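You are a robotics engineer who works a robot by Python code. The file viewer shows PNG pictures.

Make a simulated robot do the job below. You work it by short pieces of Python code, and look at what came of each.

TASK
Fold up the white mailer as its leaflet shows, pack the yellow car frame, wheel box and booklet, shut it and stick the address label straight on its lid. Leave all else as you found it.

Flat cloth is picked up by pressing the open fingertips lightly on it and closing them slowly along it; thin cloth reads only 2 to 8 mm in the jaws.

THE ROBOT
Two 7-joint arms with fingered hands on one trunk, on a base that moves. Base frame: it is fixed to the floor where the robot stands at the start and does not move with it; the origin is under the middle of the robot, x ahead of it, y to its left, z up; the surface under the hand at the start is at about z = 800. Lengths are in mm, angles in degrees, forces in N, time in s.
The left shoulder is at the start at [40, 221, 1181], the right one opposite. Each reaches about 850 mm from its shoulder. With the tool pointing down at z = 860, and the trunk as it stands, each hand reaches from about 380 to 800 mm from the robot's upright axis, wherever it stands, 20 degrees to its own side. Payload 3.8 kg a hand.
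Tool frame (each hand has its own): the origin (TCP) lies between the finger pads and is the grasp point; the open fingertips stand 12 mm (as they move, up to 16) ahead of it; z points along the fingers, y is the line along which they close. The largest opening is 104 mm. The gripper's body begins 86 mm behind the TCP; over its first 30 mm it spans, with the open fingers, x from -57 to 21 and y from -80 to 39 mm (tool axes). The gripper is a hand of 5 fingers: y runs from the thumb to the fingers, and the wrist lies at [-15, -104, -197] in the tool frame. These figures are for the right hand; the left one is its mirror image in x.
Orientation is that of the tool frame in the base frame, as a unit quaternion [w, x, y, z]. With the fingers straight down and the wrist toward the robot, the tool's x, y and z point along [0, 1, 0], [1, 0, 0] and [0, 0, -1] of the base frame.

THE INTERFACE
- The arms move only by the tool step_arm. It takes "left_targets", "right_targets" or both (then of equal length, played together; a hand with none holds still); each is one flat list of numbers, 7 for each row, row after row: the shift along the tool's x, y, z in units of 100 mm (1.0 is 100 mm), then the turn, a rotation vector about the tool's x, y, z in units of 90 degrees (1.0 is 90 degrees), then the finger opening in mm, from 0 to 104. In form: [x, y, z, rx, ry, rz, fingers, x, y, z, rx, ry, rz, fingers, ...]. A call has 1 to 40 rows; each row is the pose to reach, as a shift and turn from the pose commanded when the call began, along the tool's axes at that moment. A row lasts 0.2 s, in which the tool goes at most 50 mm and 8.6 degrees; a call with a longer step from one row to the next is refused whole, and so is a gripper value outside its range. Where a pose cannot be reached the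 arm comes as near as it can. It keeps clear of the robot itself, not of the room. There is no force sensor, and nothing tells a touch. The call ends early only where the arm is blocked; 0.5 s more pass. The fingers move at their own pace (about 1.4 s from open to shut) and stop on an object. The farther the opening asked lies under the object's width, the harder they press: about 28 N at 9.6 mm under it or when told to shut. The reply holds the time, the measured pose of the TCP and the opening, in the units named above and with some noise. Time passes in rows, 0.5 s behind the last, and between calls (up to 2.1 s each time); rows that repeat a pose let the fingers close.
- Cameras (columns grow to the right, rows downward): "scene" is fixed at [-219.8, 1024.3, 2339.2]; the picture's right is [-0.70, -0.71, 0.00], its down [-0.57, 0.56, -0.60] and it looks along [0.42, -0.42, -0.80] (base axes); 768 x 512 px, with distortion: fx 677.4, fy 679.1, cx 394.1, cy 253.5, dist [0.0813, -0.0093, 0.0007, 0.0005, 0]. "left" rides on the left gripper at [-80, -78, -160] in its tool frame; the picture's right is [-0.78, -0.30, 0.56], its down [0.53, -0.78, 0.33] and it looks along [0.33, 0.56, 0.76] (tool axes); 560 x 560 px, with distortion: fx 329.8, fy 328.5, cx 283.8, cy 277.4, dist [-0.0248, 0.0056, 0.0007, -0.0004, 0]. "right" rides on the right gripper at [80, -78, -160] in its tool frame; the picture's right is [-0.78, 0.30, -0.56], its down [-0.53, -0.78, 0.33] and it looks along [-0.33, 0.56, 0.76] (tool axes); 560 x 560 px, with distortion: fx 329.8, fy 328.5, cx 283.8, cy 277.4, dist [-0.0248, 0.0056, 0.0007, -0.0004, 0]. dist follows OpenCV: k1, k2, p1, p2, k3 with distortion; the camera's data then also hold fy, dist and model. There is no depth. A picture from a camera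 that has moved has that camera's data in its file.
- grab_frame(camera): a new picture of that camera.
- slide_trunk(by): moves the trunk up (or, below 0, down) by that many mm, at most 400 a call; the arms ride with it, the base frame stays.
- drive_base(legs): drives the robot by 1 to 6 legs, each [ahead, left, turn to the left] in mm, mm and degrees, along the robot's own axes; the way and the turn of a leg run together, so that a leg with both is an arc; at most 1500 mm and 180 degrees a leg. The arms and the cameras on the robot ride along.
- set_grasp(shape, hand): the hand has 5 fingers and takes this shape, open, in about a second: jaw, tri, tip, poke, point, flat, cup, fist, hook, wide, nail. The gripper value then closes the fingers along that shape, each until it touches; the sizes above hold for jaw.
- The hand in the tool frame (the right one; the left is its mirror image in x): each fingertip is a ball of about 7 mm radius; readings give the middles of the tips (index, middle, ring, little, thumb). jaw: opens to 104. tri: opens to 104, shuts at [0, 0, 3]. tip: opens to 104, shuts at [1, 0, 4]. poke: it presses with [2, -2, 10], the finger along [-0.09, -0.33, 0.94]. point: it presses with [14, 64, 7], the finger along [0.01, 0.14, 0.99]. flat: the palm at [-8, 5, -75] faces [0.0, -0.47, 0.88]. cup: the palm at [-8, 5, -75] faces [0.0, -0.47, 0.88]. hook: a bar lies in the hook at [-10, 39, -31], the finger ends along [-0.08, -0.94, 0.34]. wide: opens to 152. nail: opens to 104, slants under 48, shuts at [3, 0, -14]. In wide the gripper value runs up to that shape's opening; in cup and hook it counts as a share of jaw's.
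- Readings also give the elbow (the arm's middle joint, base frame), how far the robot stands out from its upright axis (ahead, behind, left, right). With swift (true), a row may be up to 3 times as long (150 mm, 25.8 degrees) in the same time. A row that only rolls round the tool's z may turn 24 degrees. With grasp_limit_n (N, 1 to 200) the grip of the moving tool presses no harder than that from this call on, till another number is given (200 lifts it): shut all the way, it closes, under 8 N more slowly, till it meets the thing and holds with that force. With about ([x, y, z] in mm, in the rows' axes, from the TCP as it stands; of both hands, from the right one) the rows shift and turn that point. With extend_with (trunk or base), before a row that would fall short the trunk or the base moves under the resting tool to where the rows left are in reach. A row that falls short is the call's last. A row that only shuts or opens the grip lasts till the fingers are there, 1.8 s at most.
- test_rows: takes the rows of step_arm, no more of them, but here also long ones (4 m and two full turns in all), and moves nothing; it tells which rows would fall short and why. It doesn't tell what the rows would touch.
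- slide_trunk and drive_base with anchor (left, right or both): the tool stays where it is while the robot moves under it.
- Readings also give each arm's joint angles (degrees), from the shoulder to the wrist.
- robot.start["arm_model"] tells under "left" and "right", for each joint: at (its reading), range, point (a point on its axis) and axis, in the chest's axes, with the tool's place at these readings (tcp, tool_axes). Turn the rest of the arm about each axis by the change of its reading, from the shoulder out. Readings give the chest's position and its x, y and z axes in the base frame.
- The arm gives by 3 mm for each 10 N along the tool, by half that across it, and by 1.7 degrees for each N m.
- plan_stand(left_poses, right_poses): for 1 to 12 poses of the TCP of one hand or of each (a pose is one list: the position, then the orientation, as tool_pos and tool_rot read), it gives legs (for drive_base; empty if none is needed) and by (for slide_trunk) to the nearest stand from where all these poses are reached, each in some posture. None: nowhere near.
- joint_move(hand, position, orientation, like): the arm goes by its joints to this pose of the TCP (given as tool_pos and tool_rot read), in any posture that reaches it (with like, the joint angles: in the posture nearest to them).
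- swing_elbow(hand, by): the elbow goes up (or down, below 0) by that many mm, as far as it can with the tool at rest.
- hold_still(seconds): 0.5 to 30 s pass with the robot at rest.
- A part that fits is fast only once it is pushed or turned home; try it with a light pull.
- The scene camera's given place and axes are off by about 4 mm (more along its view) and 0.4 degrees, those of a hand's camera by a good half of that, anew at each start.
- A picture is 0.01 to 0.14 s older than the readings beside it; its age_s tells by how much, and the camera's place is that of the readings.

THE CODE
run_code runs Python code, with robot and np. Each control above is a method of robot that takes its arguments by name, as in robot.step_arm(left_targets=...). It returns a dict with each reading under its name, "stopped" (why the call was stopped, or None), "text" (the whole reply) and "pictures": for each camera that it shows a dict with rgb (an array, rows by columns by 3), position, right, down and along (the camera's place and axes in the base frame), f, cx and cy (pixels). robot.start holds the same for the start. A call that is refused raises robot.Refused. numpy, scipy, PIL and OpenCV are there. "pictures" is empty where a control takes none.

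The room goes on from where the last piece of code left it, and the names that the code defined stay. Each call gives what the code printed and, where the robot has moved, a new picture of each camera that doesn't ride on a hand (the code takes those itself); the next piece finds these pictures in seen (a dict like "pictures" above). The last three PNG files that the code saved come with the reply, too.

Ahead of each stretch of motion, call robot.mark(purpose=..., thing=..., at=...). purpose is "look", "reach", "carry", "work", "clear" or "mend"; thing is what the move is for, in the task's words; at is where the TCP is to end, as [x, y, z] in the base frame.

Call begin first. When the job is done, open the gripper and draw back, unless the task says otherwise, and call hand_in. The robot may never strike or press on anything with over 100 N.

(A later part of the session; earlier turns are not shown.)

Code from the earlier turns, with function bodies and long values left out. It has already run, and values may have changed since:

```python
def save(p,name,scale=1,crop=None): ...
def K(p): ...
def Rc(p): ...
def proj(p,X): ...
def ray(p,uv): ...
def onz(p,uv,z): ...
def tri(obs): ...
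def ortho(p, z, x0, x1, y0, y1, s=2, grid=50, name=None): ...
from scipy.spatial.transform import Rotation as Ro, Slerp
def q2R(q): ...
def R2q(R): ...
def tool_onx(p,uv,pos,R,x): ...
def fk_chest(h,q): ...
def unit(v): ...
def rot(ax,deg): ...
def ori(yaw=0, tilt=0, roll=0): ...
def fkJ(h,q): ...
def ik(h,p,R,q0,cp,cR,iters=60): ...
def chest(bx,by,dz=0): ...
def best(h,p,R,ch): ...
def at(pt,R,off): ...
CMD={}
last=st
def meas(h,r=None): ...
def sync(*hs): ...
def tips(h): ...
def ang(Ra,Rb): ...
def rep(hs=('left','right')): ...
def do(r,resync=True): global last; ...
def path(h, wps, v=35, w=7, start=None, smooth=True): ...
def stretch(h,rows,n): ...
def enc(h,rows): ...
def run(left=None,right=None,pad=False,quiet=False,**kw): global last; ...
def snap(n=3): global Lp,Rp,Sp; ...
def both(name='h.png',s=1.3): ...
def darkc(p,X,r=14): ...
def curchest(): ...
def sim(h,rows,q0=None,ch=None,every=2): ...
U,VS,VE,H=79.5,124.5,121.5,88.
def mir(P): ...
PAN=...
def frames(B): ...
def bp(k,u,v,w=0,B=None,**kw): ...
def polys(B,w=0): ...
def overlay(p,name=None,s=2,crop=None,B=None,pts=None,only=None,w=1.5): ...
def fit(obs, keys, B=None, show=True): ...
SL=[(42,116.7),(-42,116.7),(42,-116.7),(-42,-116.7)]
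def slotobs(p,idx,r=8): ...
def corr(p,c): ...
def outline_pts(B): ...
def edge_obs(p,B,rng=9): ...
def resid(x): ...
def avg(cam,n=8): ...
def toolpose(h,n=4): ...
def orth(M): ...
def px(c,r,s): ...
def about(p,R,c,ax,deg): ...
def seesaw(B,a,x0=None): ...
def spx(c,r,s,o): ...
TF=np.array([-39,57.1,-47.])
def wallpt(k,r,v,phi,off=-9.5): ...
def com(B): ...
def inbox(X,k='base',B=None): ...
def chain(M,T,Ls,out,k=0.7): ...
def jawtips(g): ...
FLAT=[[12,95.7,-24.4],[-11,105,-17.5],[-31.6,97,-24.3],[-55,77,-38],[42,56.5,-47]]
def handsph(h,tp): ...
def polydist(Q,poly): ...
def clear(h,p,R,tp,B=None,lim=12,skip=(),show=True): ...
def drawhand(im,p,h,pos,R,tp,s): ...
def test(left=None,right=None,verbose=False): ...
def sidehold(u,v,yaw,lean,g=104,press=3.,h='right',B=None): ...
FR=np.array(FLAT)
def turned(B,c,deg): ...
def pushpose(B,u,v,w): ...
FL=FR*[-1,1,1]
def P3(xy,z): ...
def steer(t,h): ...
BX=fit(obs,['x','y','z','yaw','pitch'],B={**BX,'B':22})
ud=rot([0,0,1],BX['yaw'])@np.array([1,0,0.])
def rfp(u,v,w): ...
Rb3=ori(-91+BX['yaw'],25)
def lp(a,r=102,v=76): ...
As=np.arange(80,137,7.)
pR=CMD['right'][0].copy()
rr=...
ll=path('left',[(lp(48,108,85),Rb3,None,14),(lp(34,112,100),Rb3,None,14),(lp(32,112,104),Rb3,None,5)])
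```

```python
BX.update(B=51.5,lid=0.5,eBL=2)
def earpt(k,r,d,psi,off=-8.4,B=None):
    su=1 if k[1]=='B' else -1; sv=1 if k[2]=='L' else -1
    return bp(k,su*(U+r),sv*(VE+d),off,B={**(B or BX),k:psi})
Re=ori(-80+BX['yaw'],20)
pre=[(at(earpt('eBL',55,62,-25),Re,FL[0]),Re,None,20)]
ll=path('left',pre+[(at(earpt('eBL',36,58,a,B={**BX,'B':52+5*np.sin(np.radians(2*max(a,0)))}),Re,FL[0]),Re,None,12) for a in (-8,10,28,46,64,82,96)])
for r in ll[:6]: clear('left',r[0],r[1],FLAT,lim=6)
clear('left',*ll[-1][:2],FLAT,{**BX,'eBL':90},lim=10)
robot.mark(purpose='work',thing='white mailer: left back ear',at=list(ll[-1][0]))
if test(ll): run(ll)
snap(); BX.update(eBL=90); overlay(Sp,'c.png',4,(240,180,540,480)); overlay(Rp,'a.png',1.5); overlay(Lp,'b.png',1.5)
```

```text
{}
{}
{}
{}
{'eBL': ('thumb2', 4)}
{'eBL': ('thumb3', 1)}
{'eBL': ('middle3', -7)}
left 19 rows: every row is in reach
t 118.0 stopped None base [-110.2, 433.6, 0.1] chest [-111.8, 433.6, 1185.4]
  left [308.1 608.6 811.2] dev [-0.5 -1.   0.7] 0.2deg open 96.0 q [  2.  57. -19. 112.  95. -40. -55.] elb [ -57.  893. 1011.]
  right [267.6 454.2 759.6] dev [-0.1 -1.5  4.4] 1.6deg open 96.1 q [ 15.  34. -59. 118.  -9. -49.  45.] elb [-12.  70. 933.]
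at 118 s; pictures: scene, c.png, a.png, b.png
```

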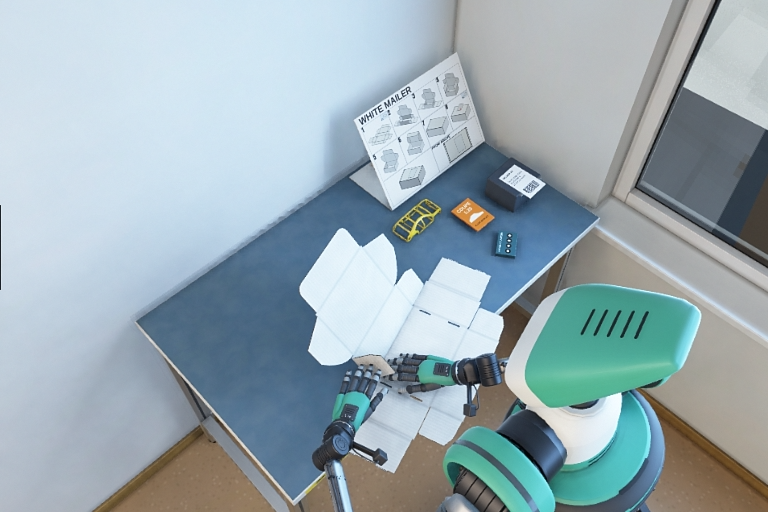

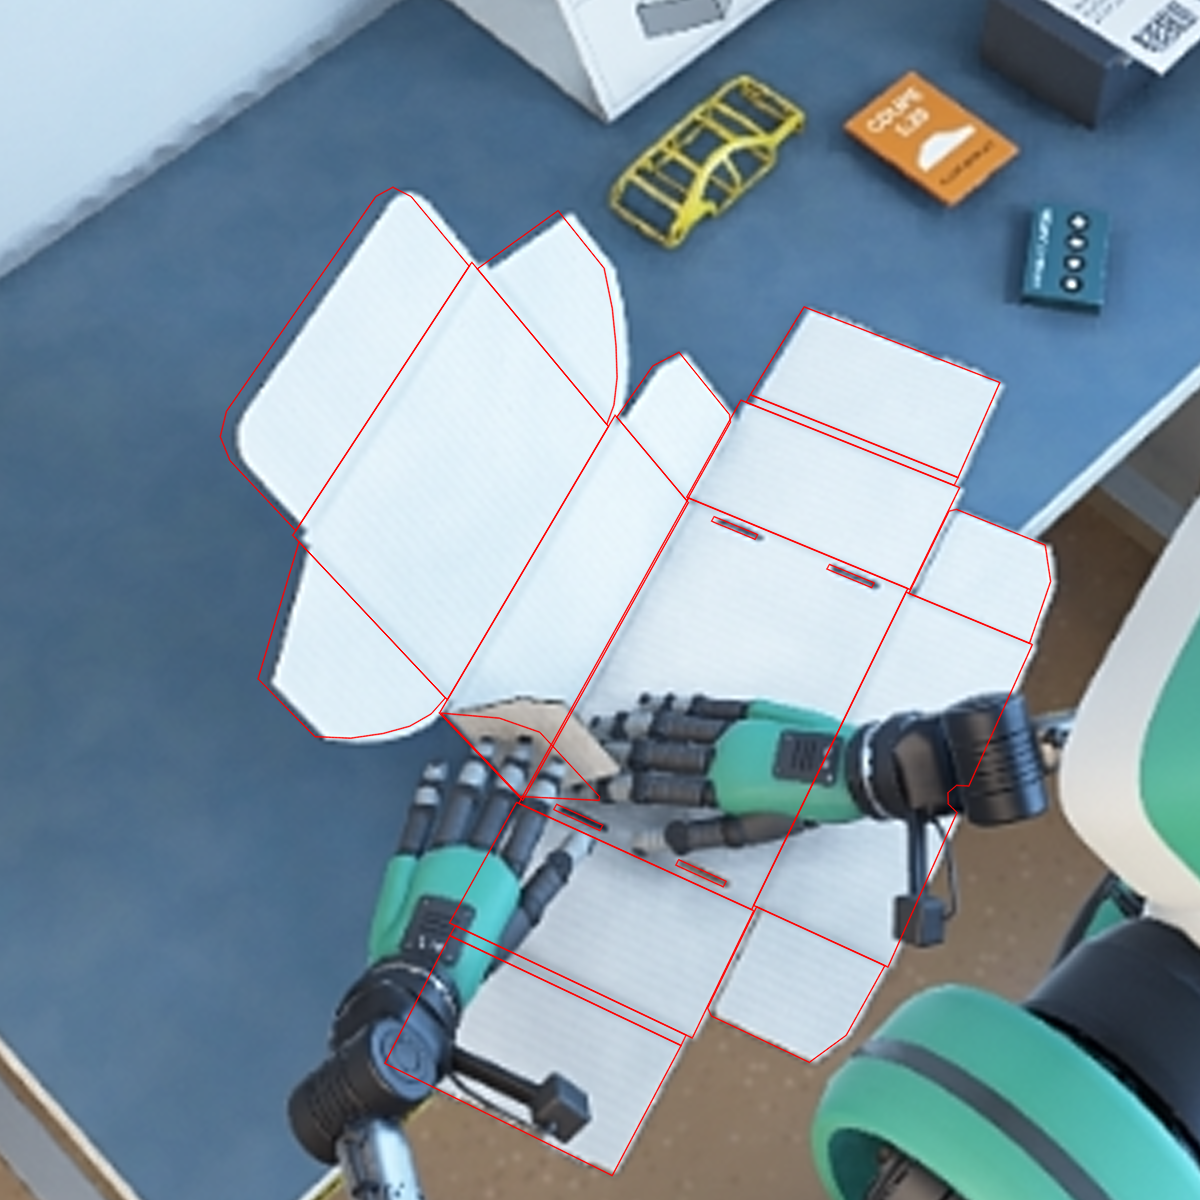

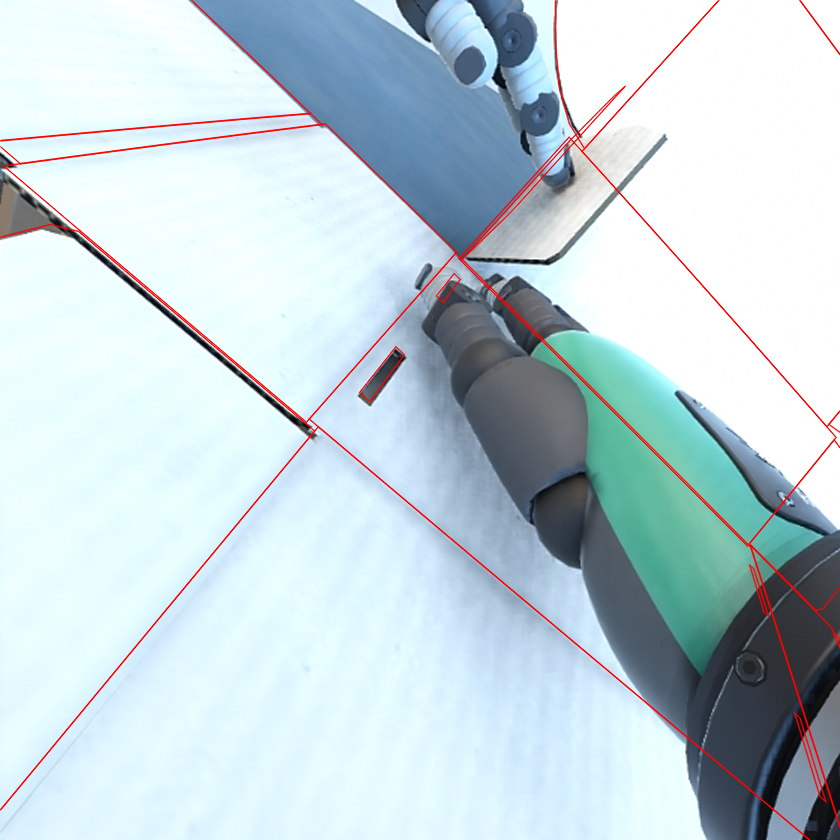

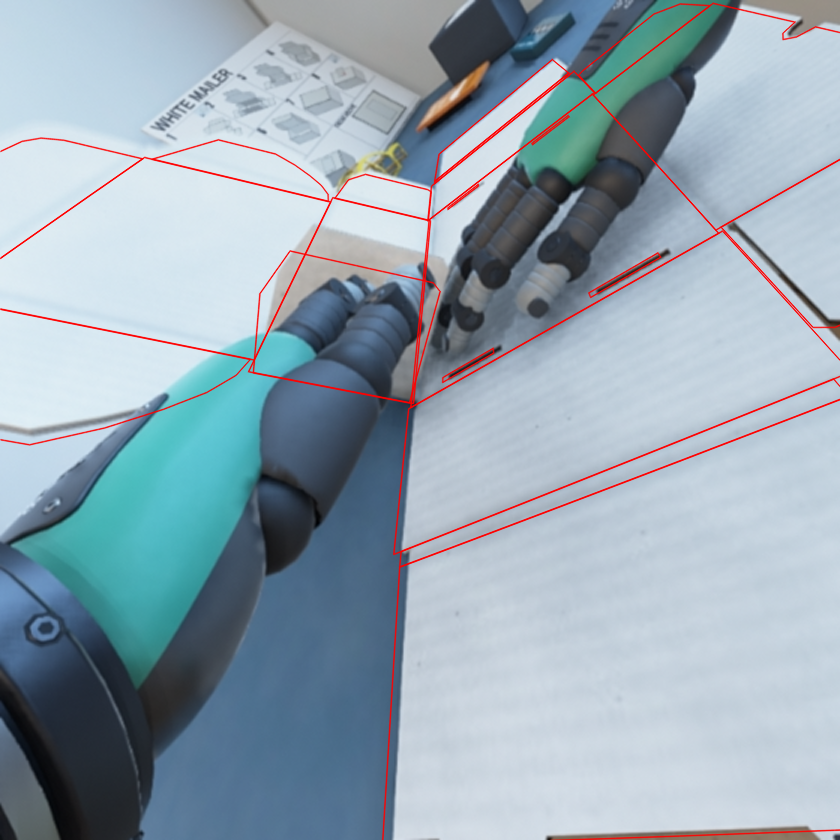

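```python
RLs=ori(-90+BX['yaw'],17)
ll=path('left',[(at(bp('base',25,175,62),Re,FL[0]),Re,None,20),(at(bp('base',-10,222,70),RLs,FL[1]),RLs,None,20)])
pR,RR=CMD['right']; d0=meas('right')[0]-pR
rr=path('right',[(pR-ud*14,None,None,3)])
robot.mark(purpose='clear',thing='white mailer: left back ear',at=list(ll[-1][0]))
if test(ll): run(ll,rr)
print(d0,meas('right')[0]-CMD['right'][0],np.degrees(Ro.from_matrix(meas('right')[1]@RR.T).as_rotvec()),inbox(tips('right')))
snap(); BX.update(eBL=42,B=53); overlay(Sp,'c.png',4,(240,180,540,480)); overlay(Rp,'a.png',1.5); overlay(Lp,'b.png',1.5)
```

```text
left 7 rows: every row is in reach
t 120.0 stopped None base [-110.2, 433.6, 0.1] chest [-111.7, 433.5, 1185.2]
  left [199.6 689.3 824.3] dev [-1.  -0.1  0.4] 0.3deg open 96.0 q [-41.  63.  21. 120. 114. -52. -79.] elb [-142.  920. 1078.]
  right [256.1 449.9 759.2] dev [ 1.6 -1.2  4. ] 1.5deg open 0.1 q [ 13.  35. -59. 120. -11. -49.  45.] elb [-27.  65. 933.]
[-0.1 -1.5  4.4] [ 1.6 -1.2  4. ] [ 0.8 -1.3  0.2] [[ 31.6 102.    8.7]
 [ 47.8  82.9   7.5]
 [ 43.9  59.4   9.4]
 [ 21.9  33.7  10.5]
 [-18.2 121.3  18.8]]
at 120 s; pictures: scene, c.png, a.png, b.png
```

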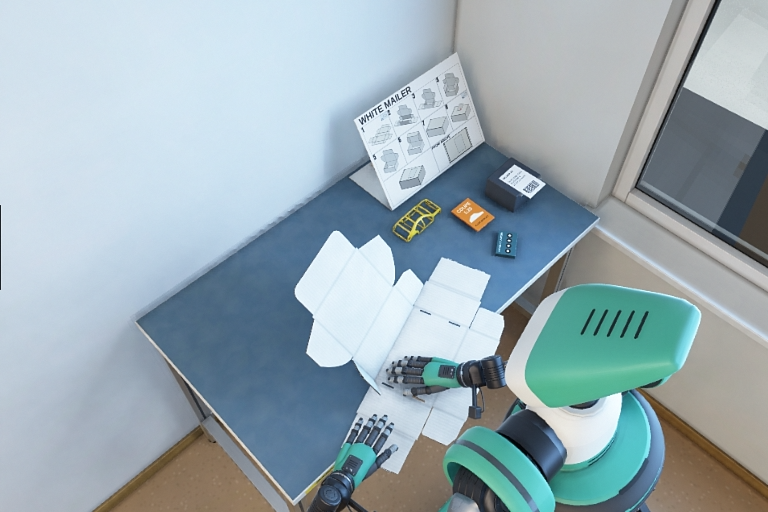

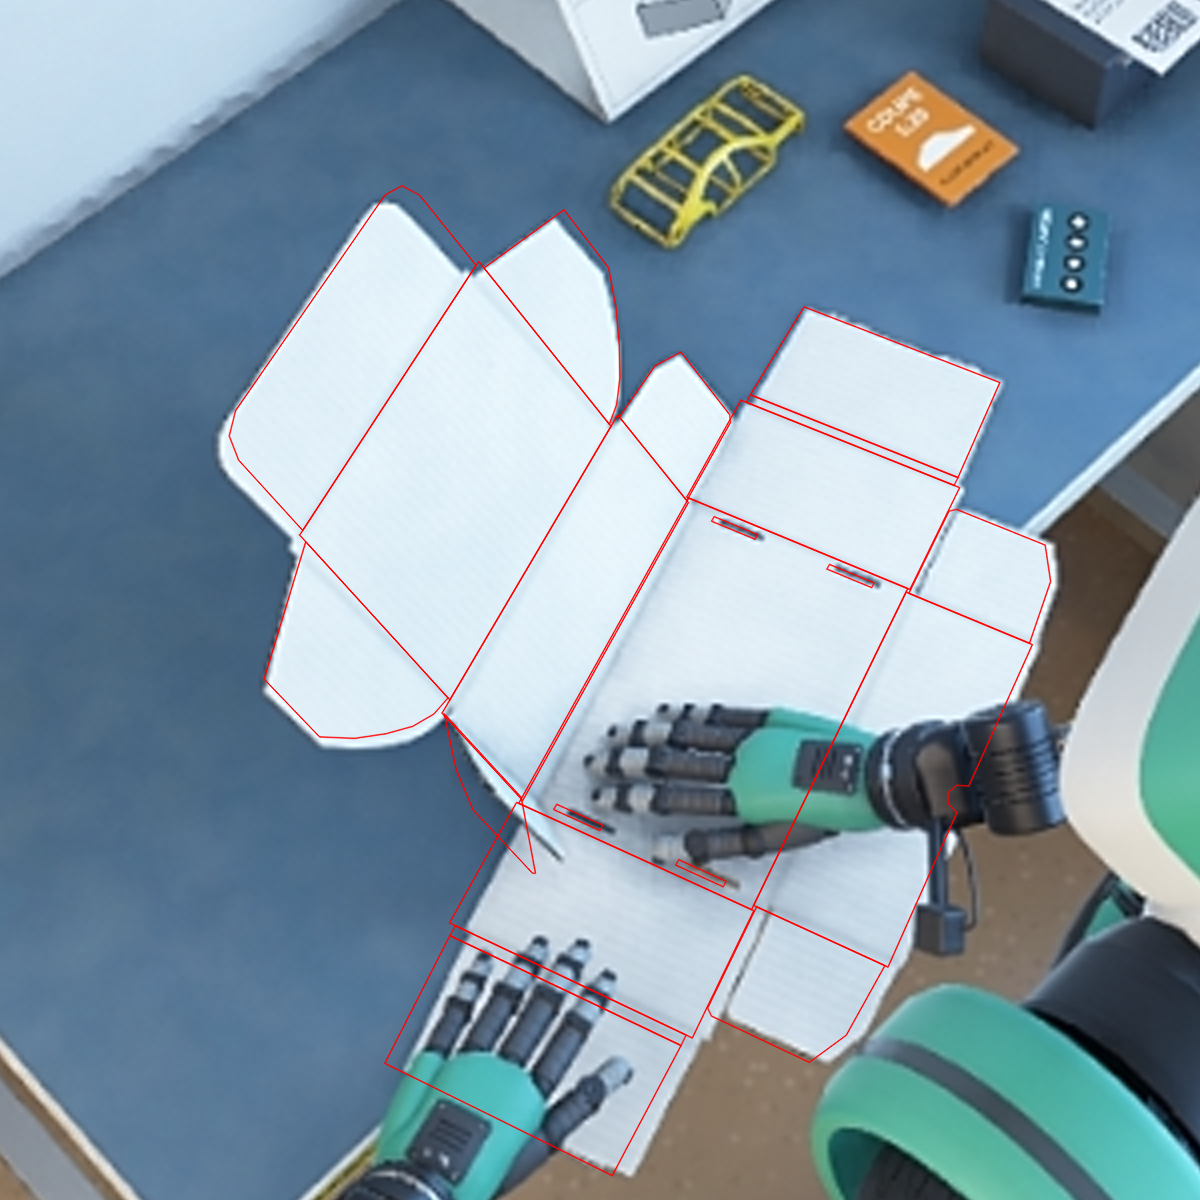

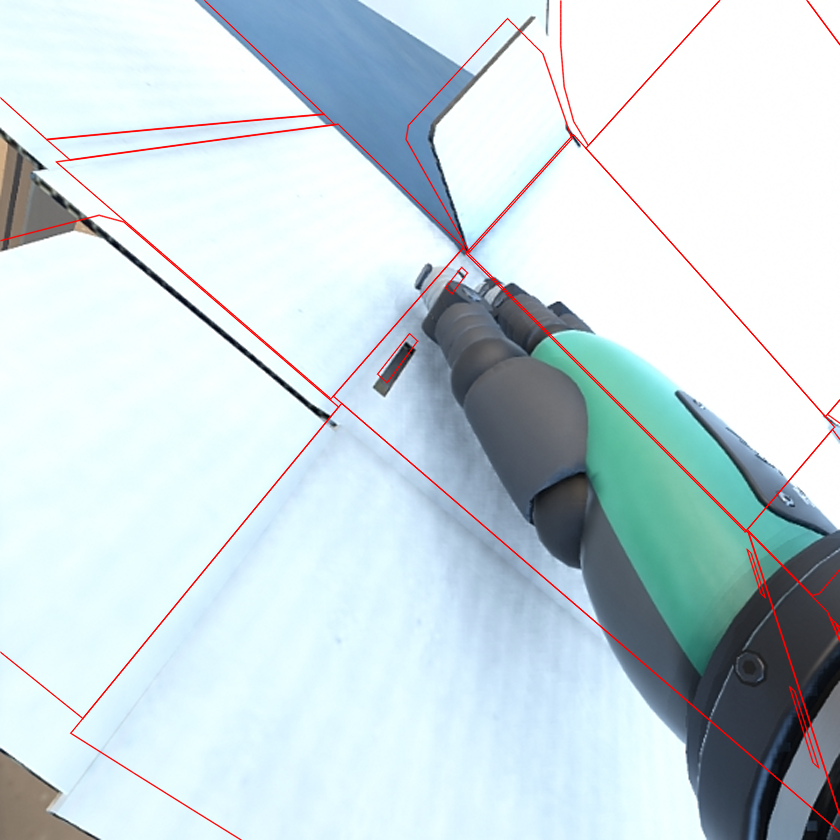

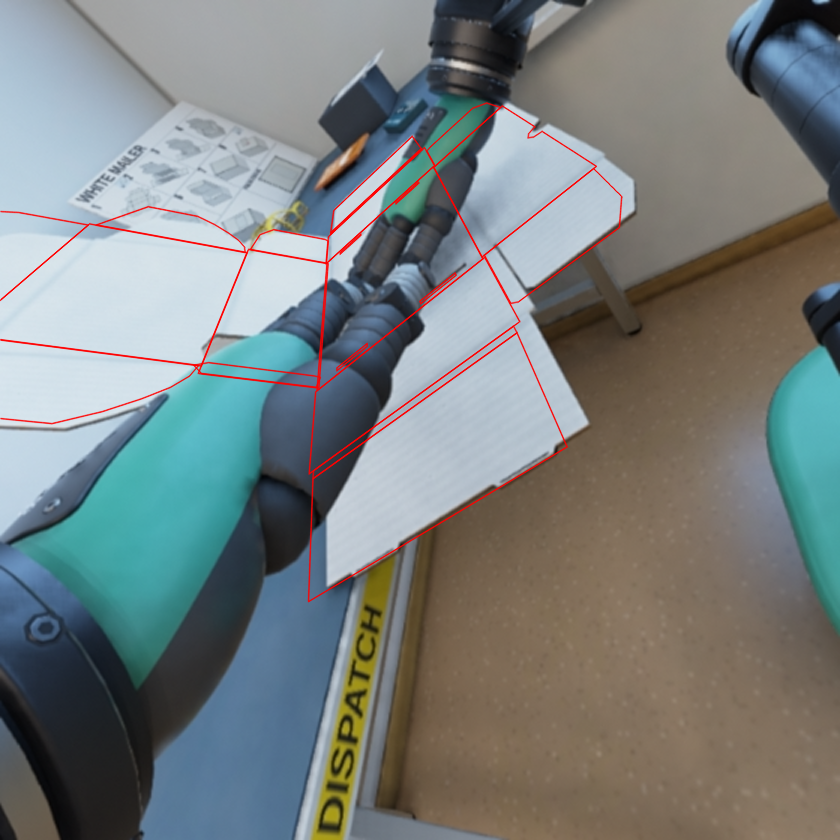

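```python
import inspect
print(BX)
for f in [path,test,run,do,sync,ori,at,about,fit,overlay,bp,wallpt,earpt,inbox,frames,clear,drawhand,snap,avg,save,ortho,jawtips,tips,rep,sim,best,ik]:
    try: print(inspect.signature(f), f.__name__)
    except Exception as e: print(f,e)
print(PAN)
print(FLAT,FR,FL,TF)
snap()
overlay(Sp,'s.png',3,(230,130,560,400),BX)
overlay(Lp,'l.png',2,None,BX)
overlay(Rp,'r.png',2,None,BX)
```

```text
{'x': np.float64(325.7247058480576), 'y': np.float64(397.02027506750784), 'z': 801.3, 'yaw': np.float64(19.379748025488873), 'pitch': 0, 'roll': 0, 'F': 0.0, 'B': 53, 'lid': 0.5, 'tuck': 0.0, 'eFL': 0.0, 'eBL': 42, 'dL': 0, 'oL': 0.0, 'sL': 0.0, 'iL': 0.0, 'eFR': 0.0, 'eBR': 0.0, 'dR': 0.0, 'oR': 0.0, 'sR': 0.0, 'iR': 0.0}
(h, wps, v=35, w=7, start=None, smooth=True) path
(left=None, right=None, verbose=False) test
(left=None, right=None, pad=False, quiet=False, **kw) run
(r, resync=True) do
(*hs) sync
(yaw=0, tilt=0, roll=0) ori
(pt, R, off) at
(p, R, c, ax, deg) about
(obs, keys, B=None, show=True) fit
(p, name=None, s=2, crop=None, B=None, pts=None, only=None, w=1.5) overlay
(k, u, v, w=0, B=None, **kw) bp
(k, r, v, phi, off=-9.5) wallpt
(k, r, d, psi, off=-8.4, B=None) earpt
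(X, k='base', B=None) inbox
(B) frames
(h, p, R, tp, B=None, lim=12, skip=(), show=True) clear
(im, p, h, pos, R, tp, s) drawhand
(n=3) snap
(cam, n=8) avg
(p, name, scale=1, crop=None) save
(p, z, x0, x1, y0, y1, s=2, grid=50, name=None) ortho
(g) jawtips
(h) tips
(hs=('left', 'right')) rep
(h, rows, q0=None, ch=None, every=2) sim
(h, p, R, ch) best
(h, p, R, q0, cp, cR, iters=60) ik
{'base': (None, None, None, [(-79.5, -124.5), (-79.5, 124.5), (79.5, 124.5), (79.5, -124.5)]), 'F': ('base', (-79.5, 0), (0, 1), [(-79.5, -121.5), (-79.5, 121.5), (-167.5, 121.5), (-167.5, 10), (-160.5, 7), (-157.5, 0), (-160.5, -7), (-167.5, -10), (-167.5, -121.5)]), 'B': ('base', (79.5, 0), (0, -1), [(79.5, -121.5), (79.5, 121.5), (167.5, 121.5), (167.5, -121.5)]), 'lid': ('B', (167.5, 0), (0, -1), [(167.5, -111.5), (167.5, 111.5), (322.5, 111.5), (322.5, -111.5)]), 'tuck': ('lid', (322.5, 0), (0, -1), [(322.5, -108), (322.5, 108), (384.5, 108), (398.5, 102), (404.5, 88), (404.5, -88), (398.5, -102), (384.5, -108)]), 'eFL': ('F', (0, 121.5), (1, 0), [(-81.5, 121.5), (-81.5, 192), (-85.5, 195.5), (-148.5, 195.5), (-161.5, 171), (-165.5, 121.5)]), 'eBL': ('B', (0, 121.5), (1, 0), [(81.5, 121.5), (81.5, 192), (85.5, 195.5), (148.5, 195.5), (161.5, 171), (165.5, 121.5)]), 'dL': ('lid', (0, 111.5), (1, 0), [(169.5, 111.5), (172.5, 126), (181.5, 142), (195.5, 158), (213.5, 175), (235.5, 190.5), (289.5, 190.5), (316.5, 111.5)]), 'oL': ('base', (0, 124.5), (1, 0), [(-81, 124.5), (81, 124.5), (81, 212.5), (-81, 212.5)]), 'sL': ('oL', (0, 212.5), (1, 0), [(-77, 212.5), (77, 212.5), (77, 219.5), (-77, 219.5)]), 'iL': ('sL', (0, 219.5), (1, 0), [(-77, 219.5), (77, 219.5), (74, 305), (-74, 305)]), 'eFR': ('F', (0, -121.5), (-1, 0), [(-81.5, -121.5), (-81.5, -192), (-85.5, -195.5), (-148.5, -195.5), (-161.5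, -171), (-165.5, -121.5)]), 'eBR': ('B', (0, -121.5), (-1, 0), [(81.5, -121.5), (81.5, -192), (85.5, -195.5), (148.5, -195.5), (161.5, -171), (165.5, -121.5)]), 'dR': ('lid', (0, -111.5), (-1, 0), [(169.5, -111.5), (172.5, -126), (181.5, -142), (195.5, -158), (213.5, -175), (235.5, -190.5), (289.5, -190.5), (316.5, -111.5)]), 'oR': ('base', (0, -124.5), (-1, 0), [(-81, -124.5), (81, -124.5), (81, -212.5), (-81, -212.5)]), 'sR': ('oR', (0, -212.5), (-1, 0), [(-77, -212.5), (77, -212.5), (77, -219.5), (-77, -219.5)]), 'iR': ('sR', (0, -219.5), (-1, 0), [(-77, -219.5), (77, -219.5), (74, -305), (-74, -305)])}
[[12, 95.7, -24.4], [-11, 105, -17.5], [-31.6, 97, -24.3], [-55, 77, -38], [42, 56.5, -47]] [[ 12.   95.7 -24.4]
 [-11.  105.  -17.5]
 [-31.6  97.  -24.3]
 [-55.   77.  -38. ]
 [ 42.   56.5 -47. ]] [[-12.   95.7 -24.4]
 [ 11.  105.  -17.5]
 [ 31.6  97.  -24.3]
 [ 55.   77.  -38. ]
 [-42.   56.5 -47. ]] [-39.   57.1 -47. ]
at 120 s; pictures: s.png, l.png, r.png
```

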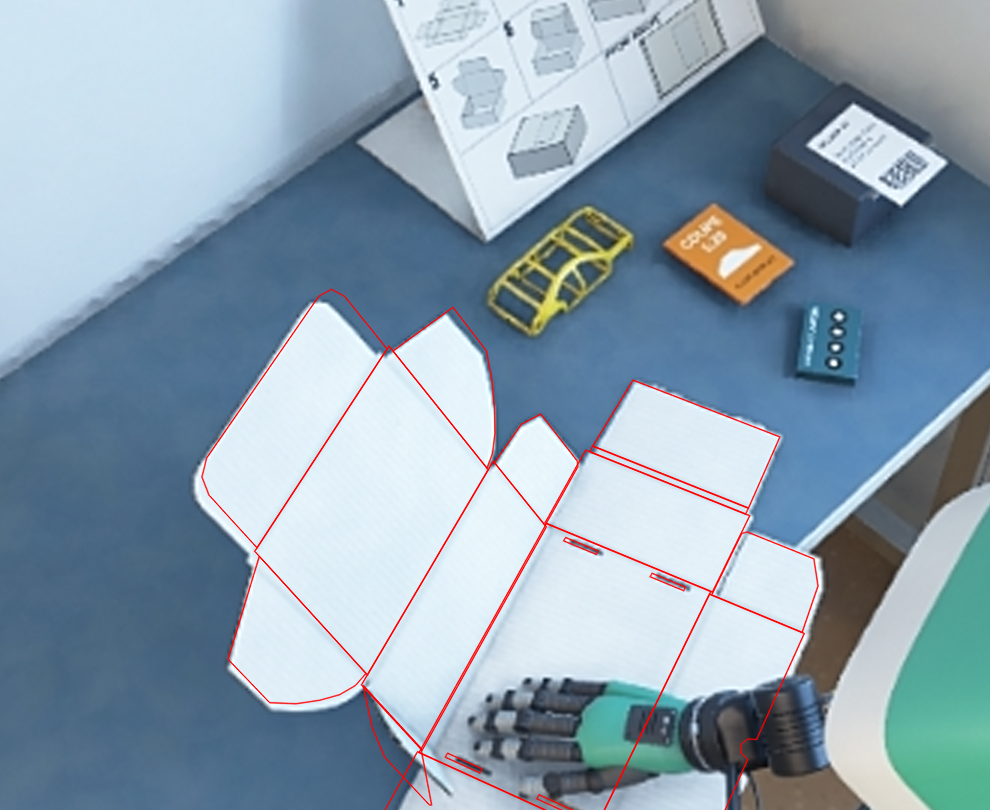

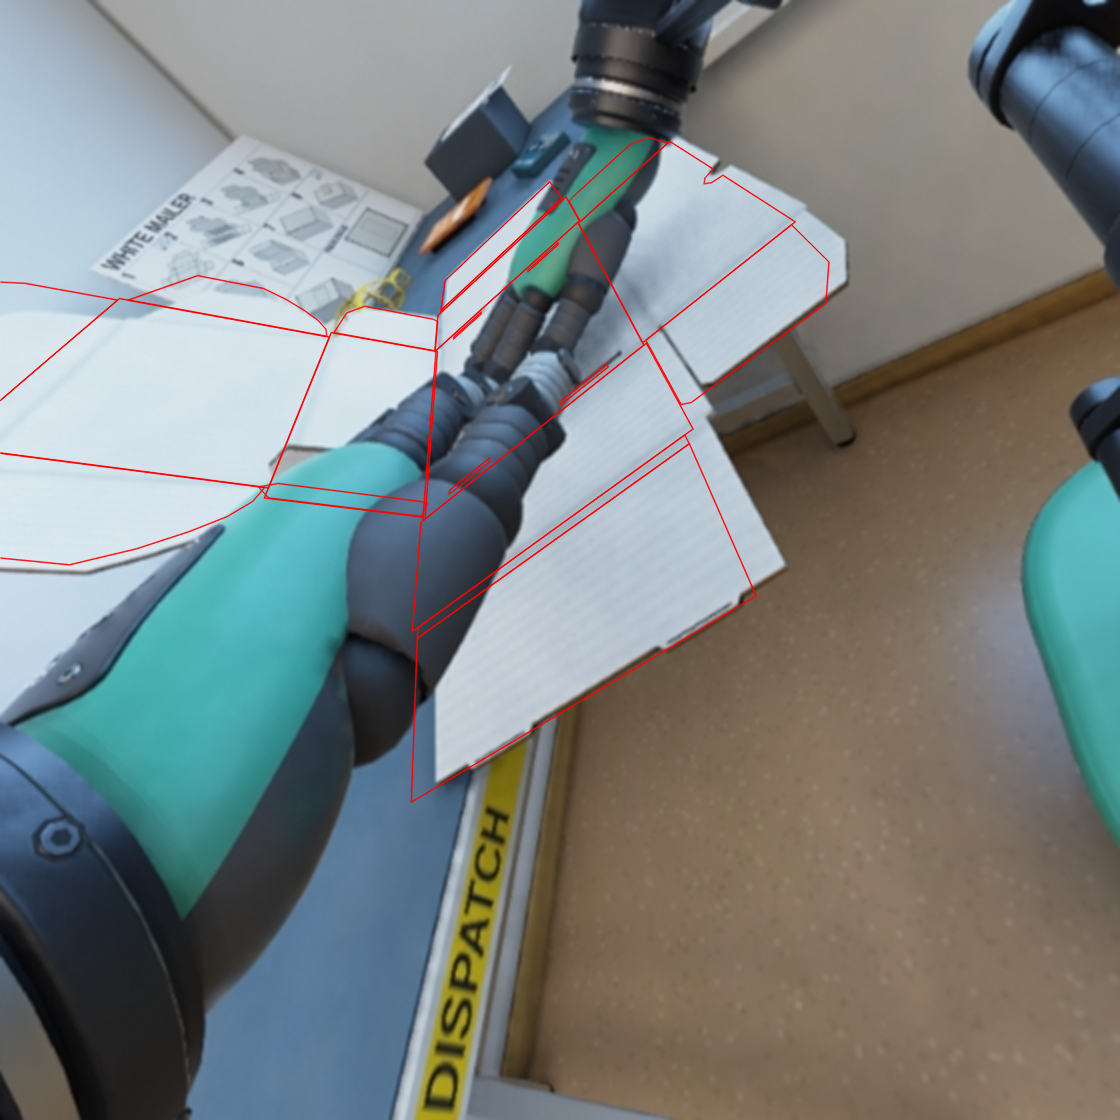

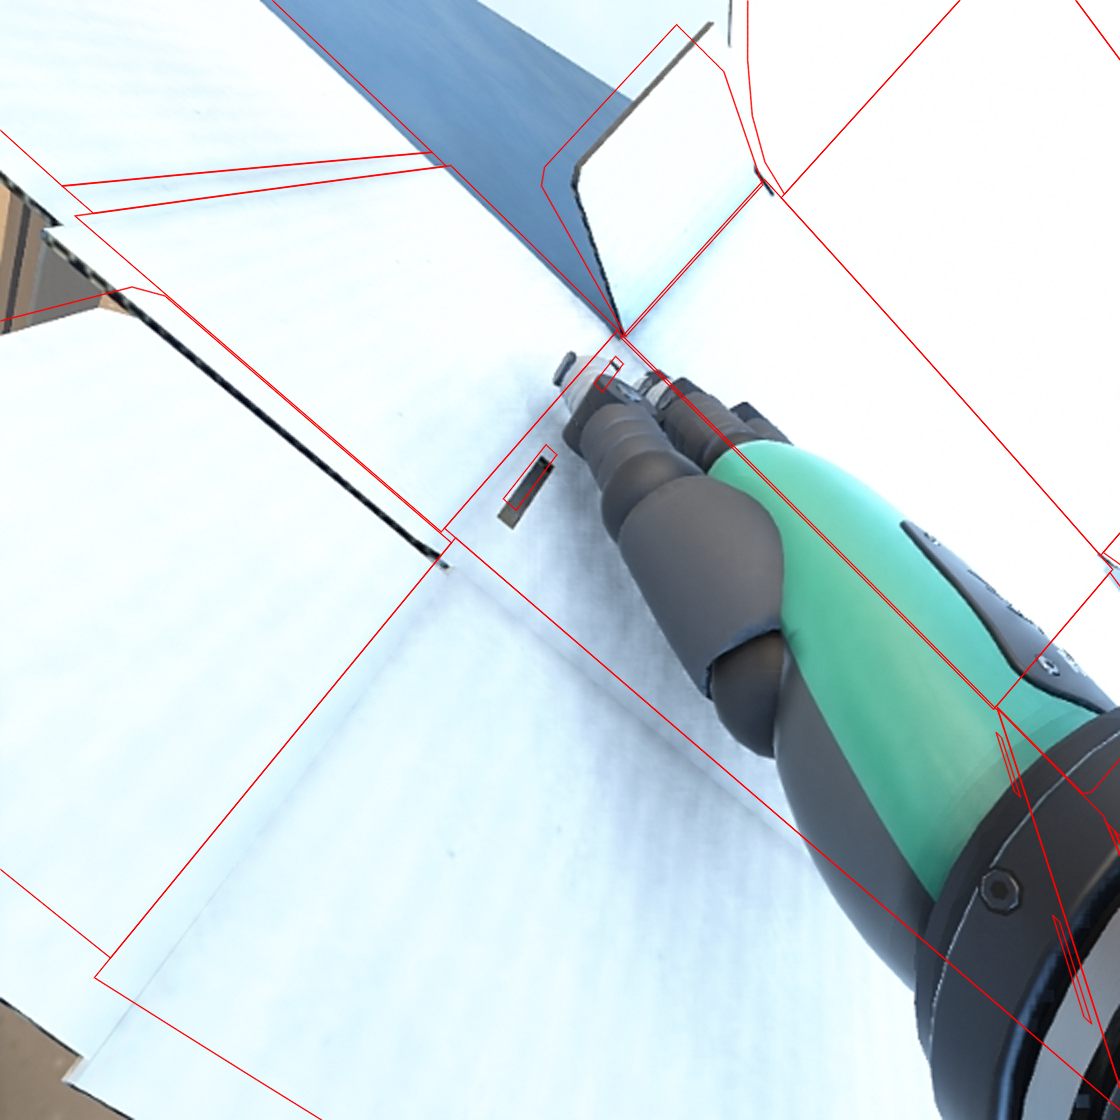

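```python
save(Sp,'s.png',2)
overlay(Sp,'s2.png',4,(260,230,520,512),BX)
```

```text
at 120 s; pictures: s.png, s2.png
```

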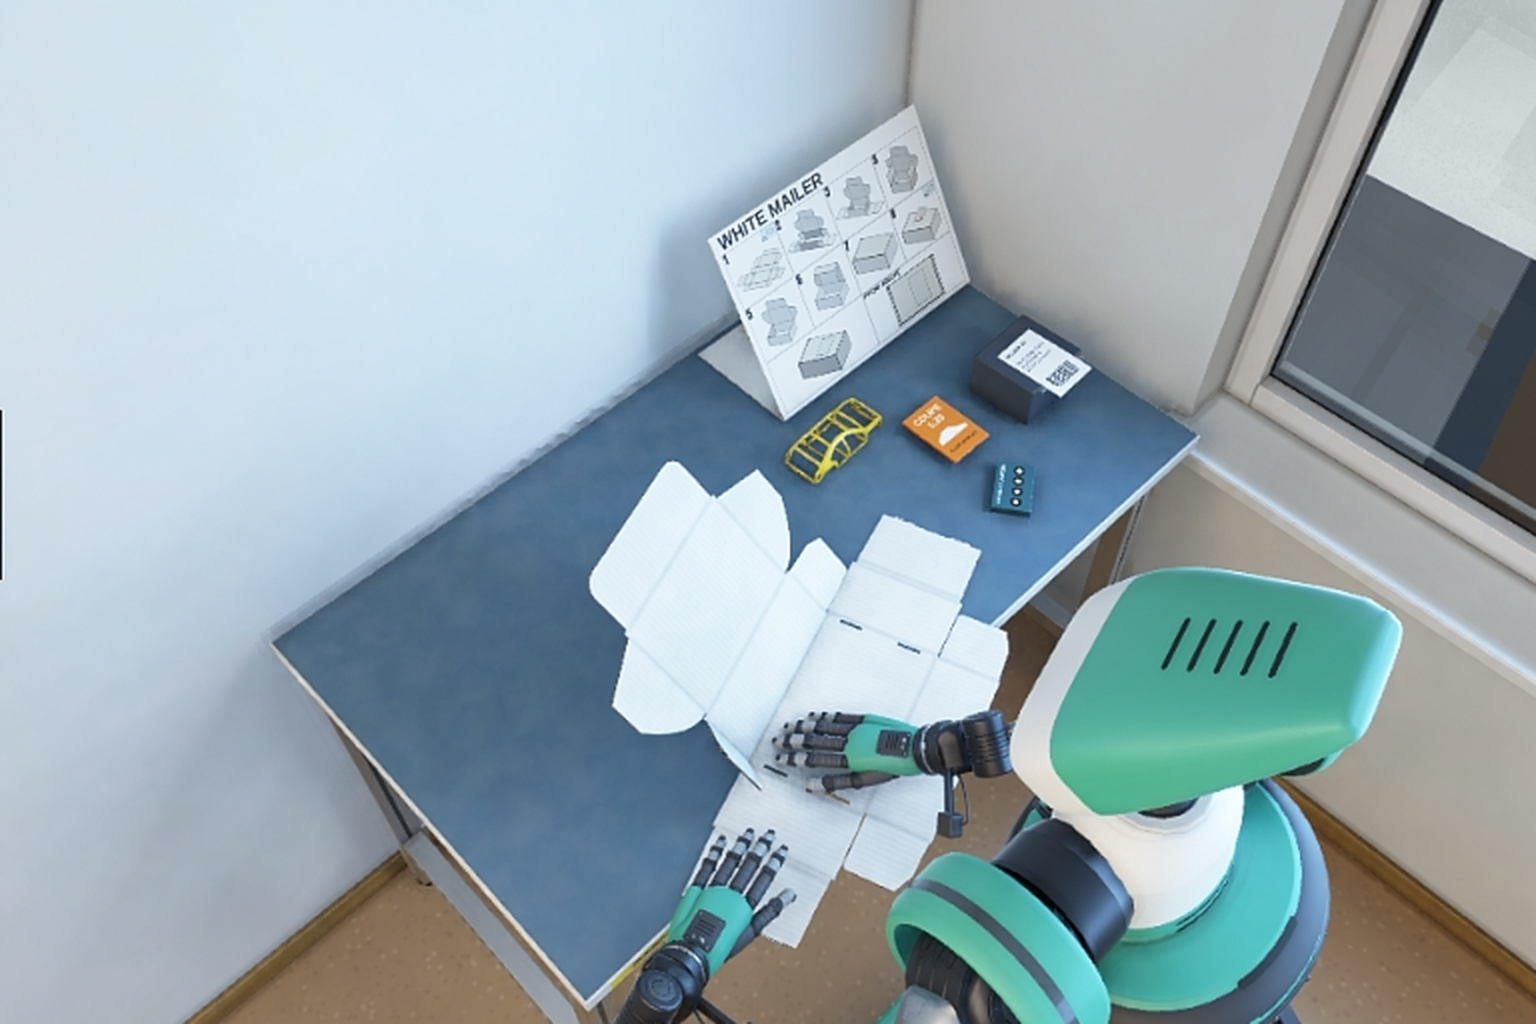

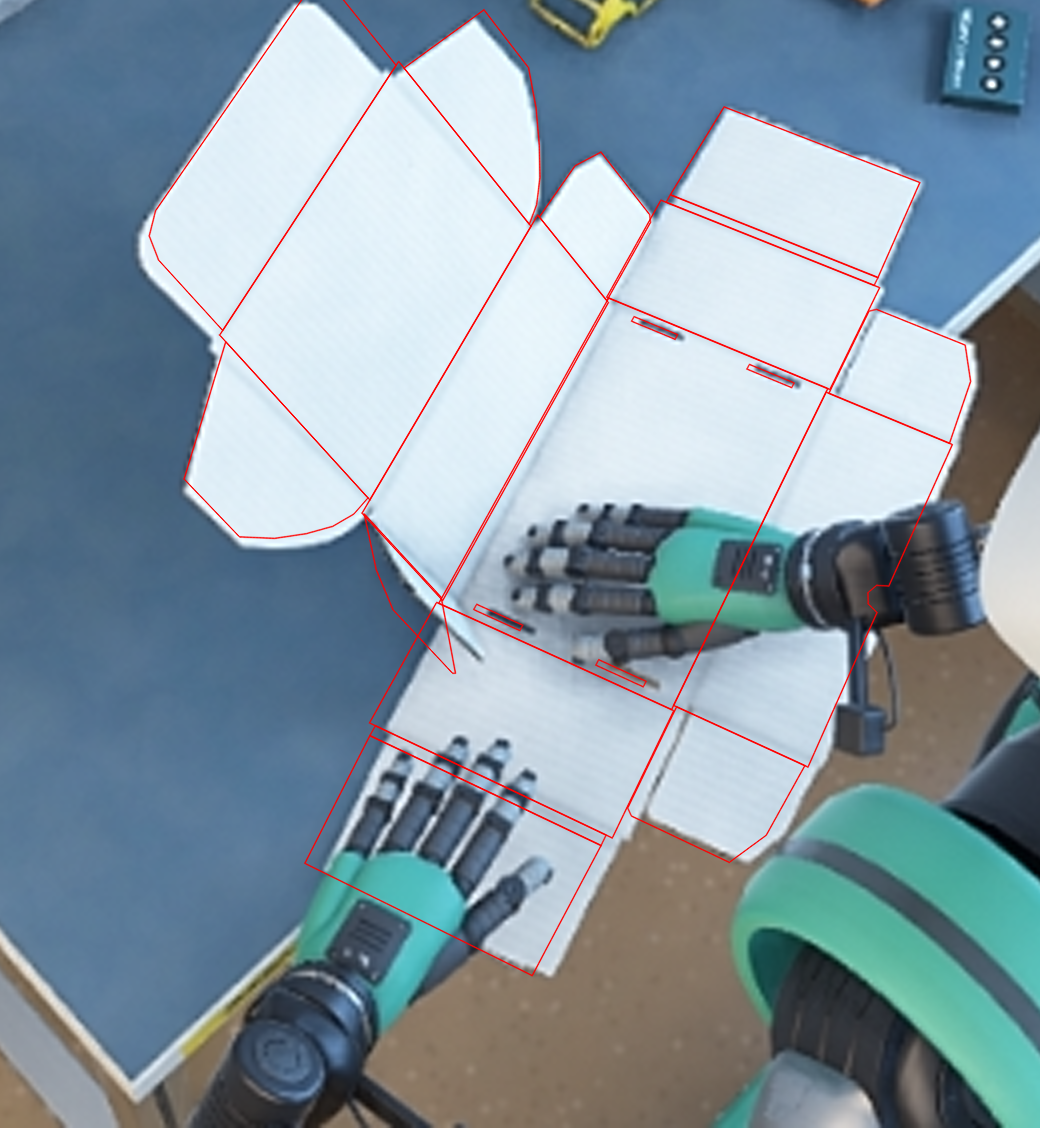

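```python
print(SL)
o=[(Lp,'iL',(-74,305,1.4),px(786,566,2)),(Lp,'iL',(74,305,1.4),px(436,780,2)),
(Rp,'F',(-167.5,121.5,1.4),px(66,1079,2)),(Rp,'oL',(-81,212.5,1.4),px(44,228,2)),
(Rp,'eBL',(148.5,195.5,1.4),px(713,24,2)),(Rp,'eBL',(85.5,195.5,1.4),px(583,166,2))]
for i,s in enumerate(SL): print(i,s,proj(Sp,bp('base',*s,1.5)))
o+=[(Sp,'base',(42,-116.7,1.5),spx(660,329,4,(260,230))),(Sp,'base',(-42,-116.7,1.5),spx(777,377,4,(260,230))),(Sp,'base',(42,116.7,1.5),spx(508,620,4,(260,230))),
 (Sp,'dL',(289.5,190.5,1.4),spx(183,487,4,(260,230))),(Sp,'dR',(289.5,-190.5,1.4),spx(476,18,4,(260,230)))]
BX=fit(o,['x','y','yaw','eBL','B'])
overlay(Sp,'s.png',4,(260,200,520,512),BX)
overlay(Rp,'r.png',2,None,BX)
rep()
print(robot.start['arm_model']['left'])
```

```text
[(42, 116.7), (-42, 116.7), (42, -116.7), (-42, -116.7)]
0 (42, 116.7) [[384.1 383.8]]
1 (-42, 116.7) [[414.7 397.8]]
2 (42, -116.7) [[423.1 311.5]]
3 (-42, -116.7) [[452.1 323.5]]
{'x': 321.2, 'y': 394.3, 'yaw': 20.4, 'eBL': 53.8, 'B': 48.3} res [-0.9  2.5 -2.4  5.2  0.1  1.  -1.3  2.6 -0.4  2.7 -1.5  2.7 -0.4 -0.  -0.4 -0.5  0.1  0.3 -1.8  0.4 -2.6 -0.4]
t 120.0 stopped None base [-110.2, 433.6, 0.1] chest [-111.7, 433.5, 1185.2]
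  left [199.6 689.3 824.3] dev [-1.  -0.1  0.4] 0.3deg open 96.0 q [-41.  63.  21. 120. 114. -52. -79.] elb [-142.  920. 1078.]
  right [256.1 449.9 759.2] dev [ 1.6 -1.2  4. ] 1.5deg open 0.1 q [ 13.  35. -59. 120. -11. -49.  45.] elb [-27.  65. 933.]
{'at': [19.32, 31.12, 7.02, 143.09, 34.89, -114.92, 22.73], 'range': [[-66.0, 170.0], [-23.0, 147.0], [-147.0, 147.0], [2.0, 144.0], [-164.0, 164.0], [-115.0, 115.0], [-172.0, 172.0]], 'point': [[39.7, 152.0, 0.2], [39.7, 221.1, 0.2], [64.6, 266.3, -70.5], [149.6, 375.1, -224.2], [210.2, 350.0, -137.1], [282.3, 271.8, 58.9], [319.9, 271.8, 18.8]], 'axis': [[0.0, -1.0, 0.0], [0.9436, 0.0, 0.331], [-0.2833, -0.5169, 0.8078], [0.285, -0.8496, -0.4437], [-0.3234, 0.3505, -0.8789], [-0.2823, -0.9223, -0.2639], [-0.6828, -0.0001, 0.7306]], 'slides': [False, False, False, False, False, False, False], 'tcp': [407.0, 256.8, -126.2], 'tool_axes': [[0.0, 1.0, 0.0], [0.9944, 0.0, 0.1057], [0.1057, 0.0, -0.9944]]}
at 120 s; pictures: s.png, r.png
```

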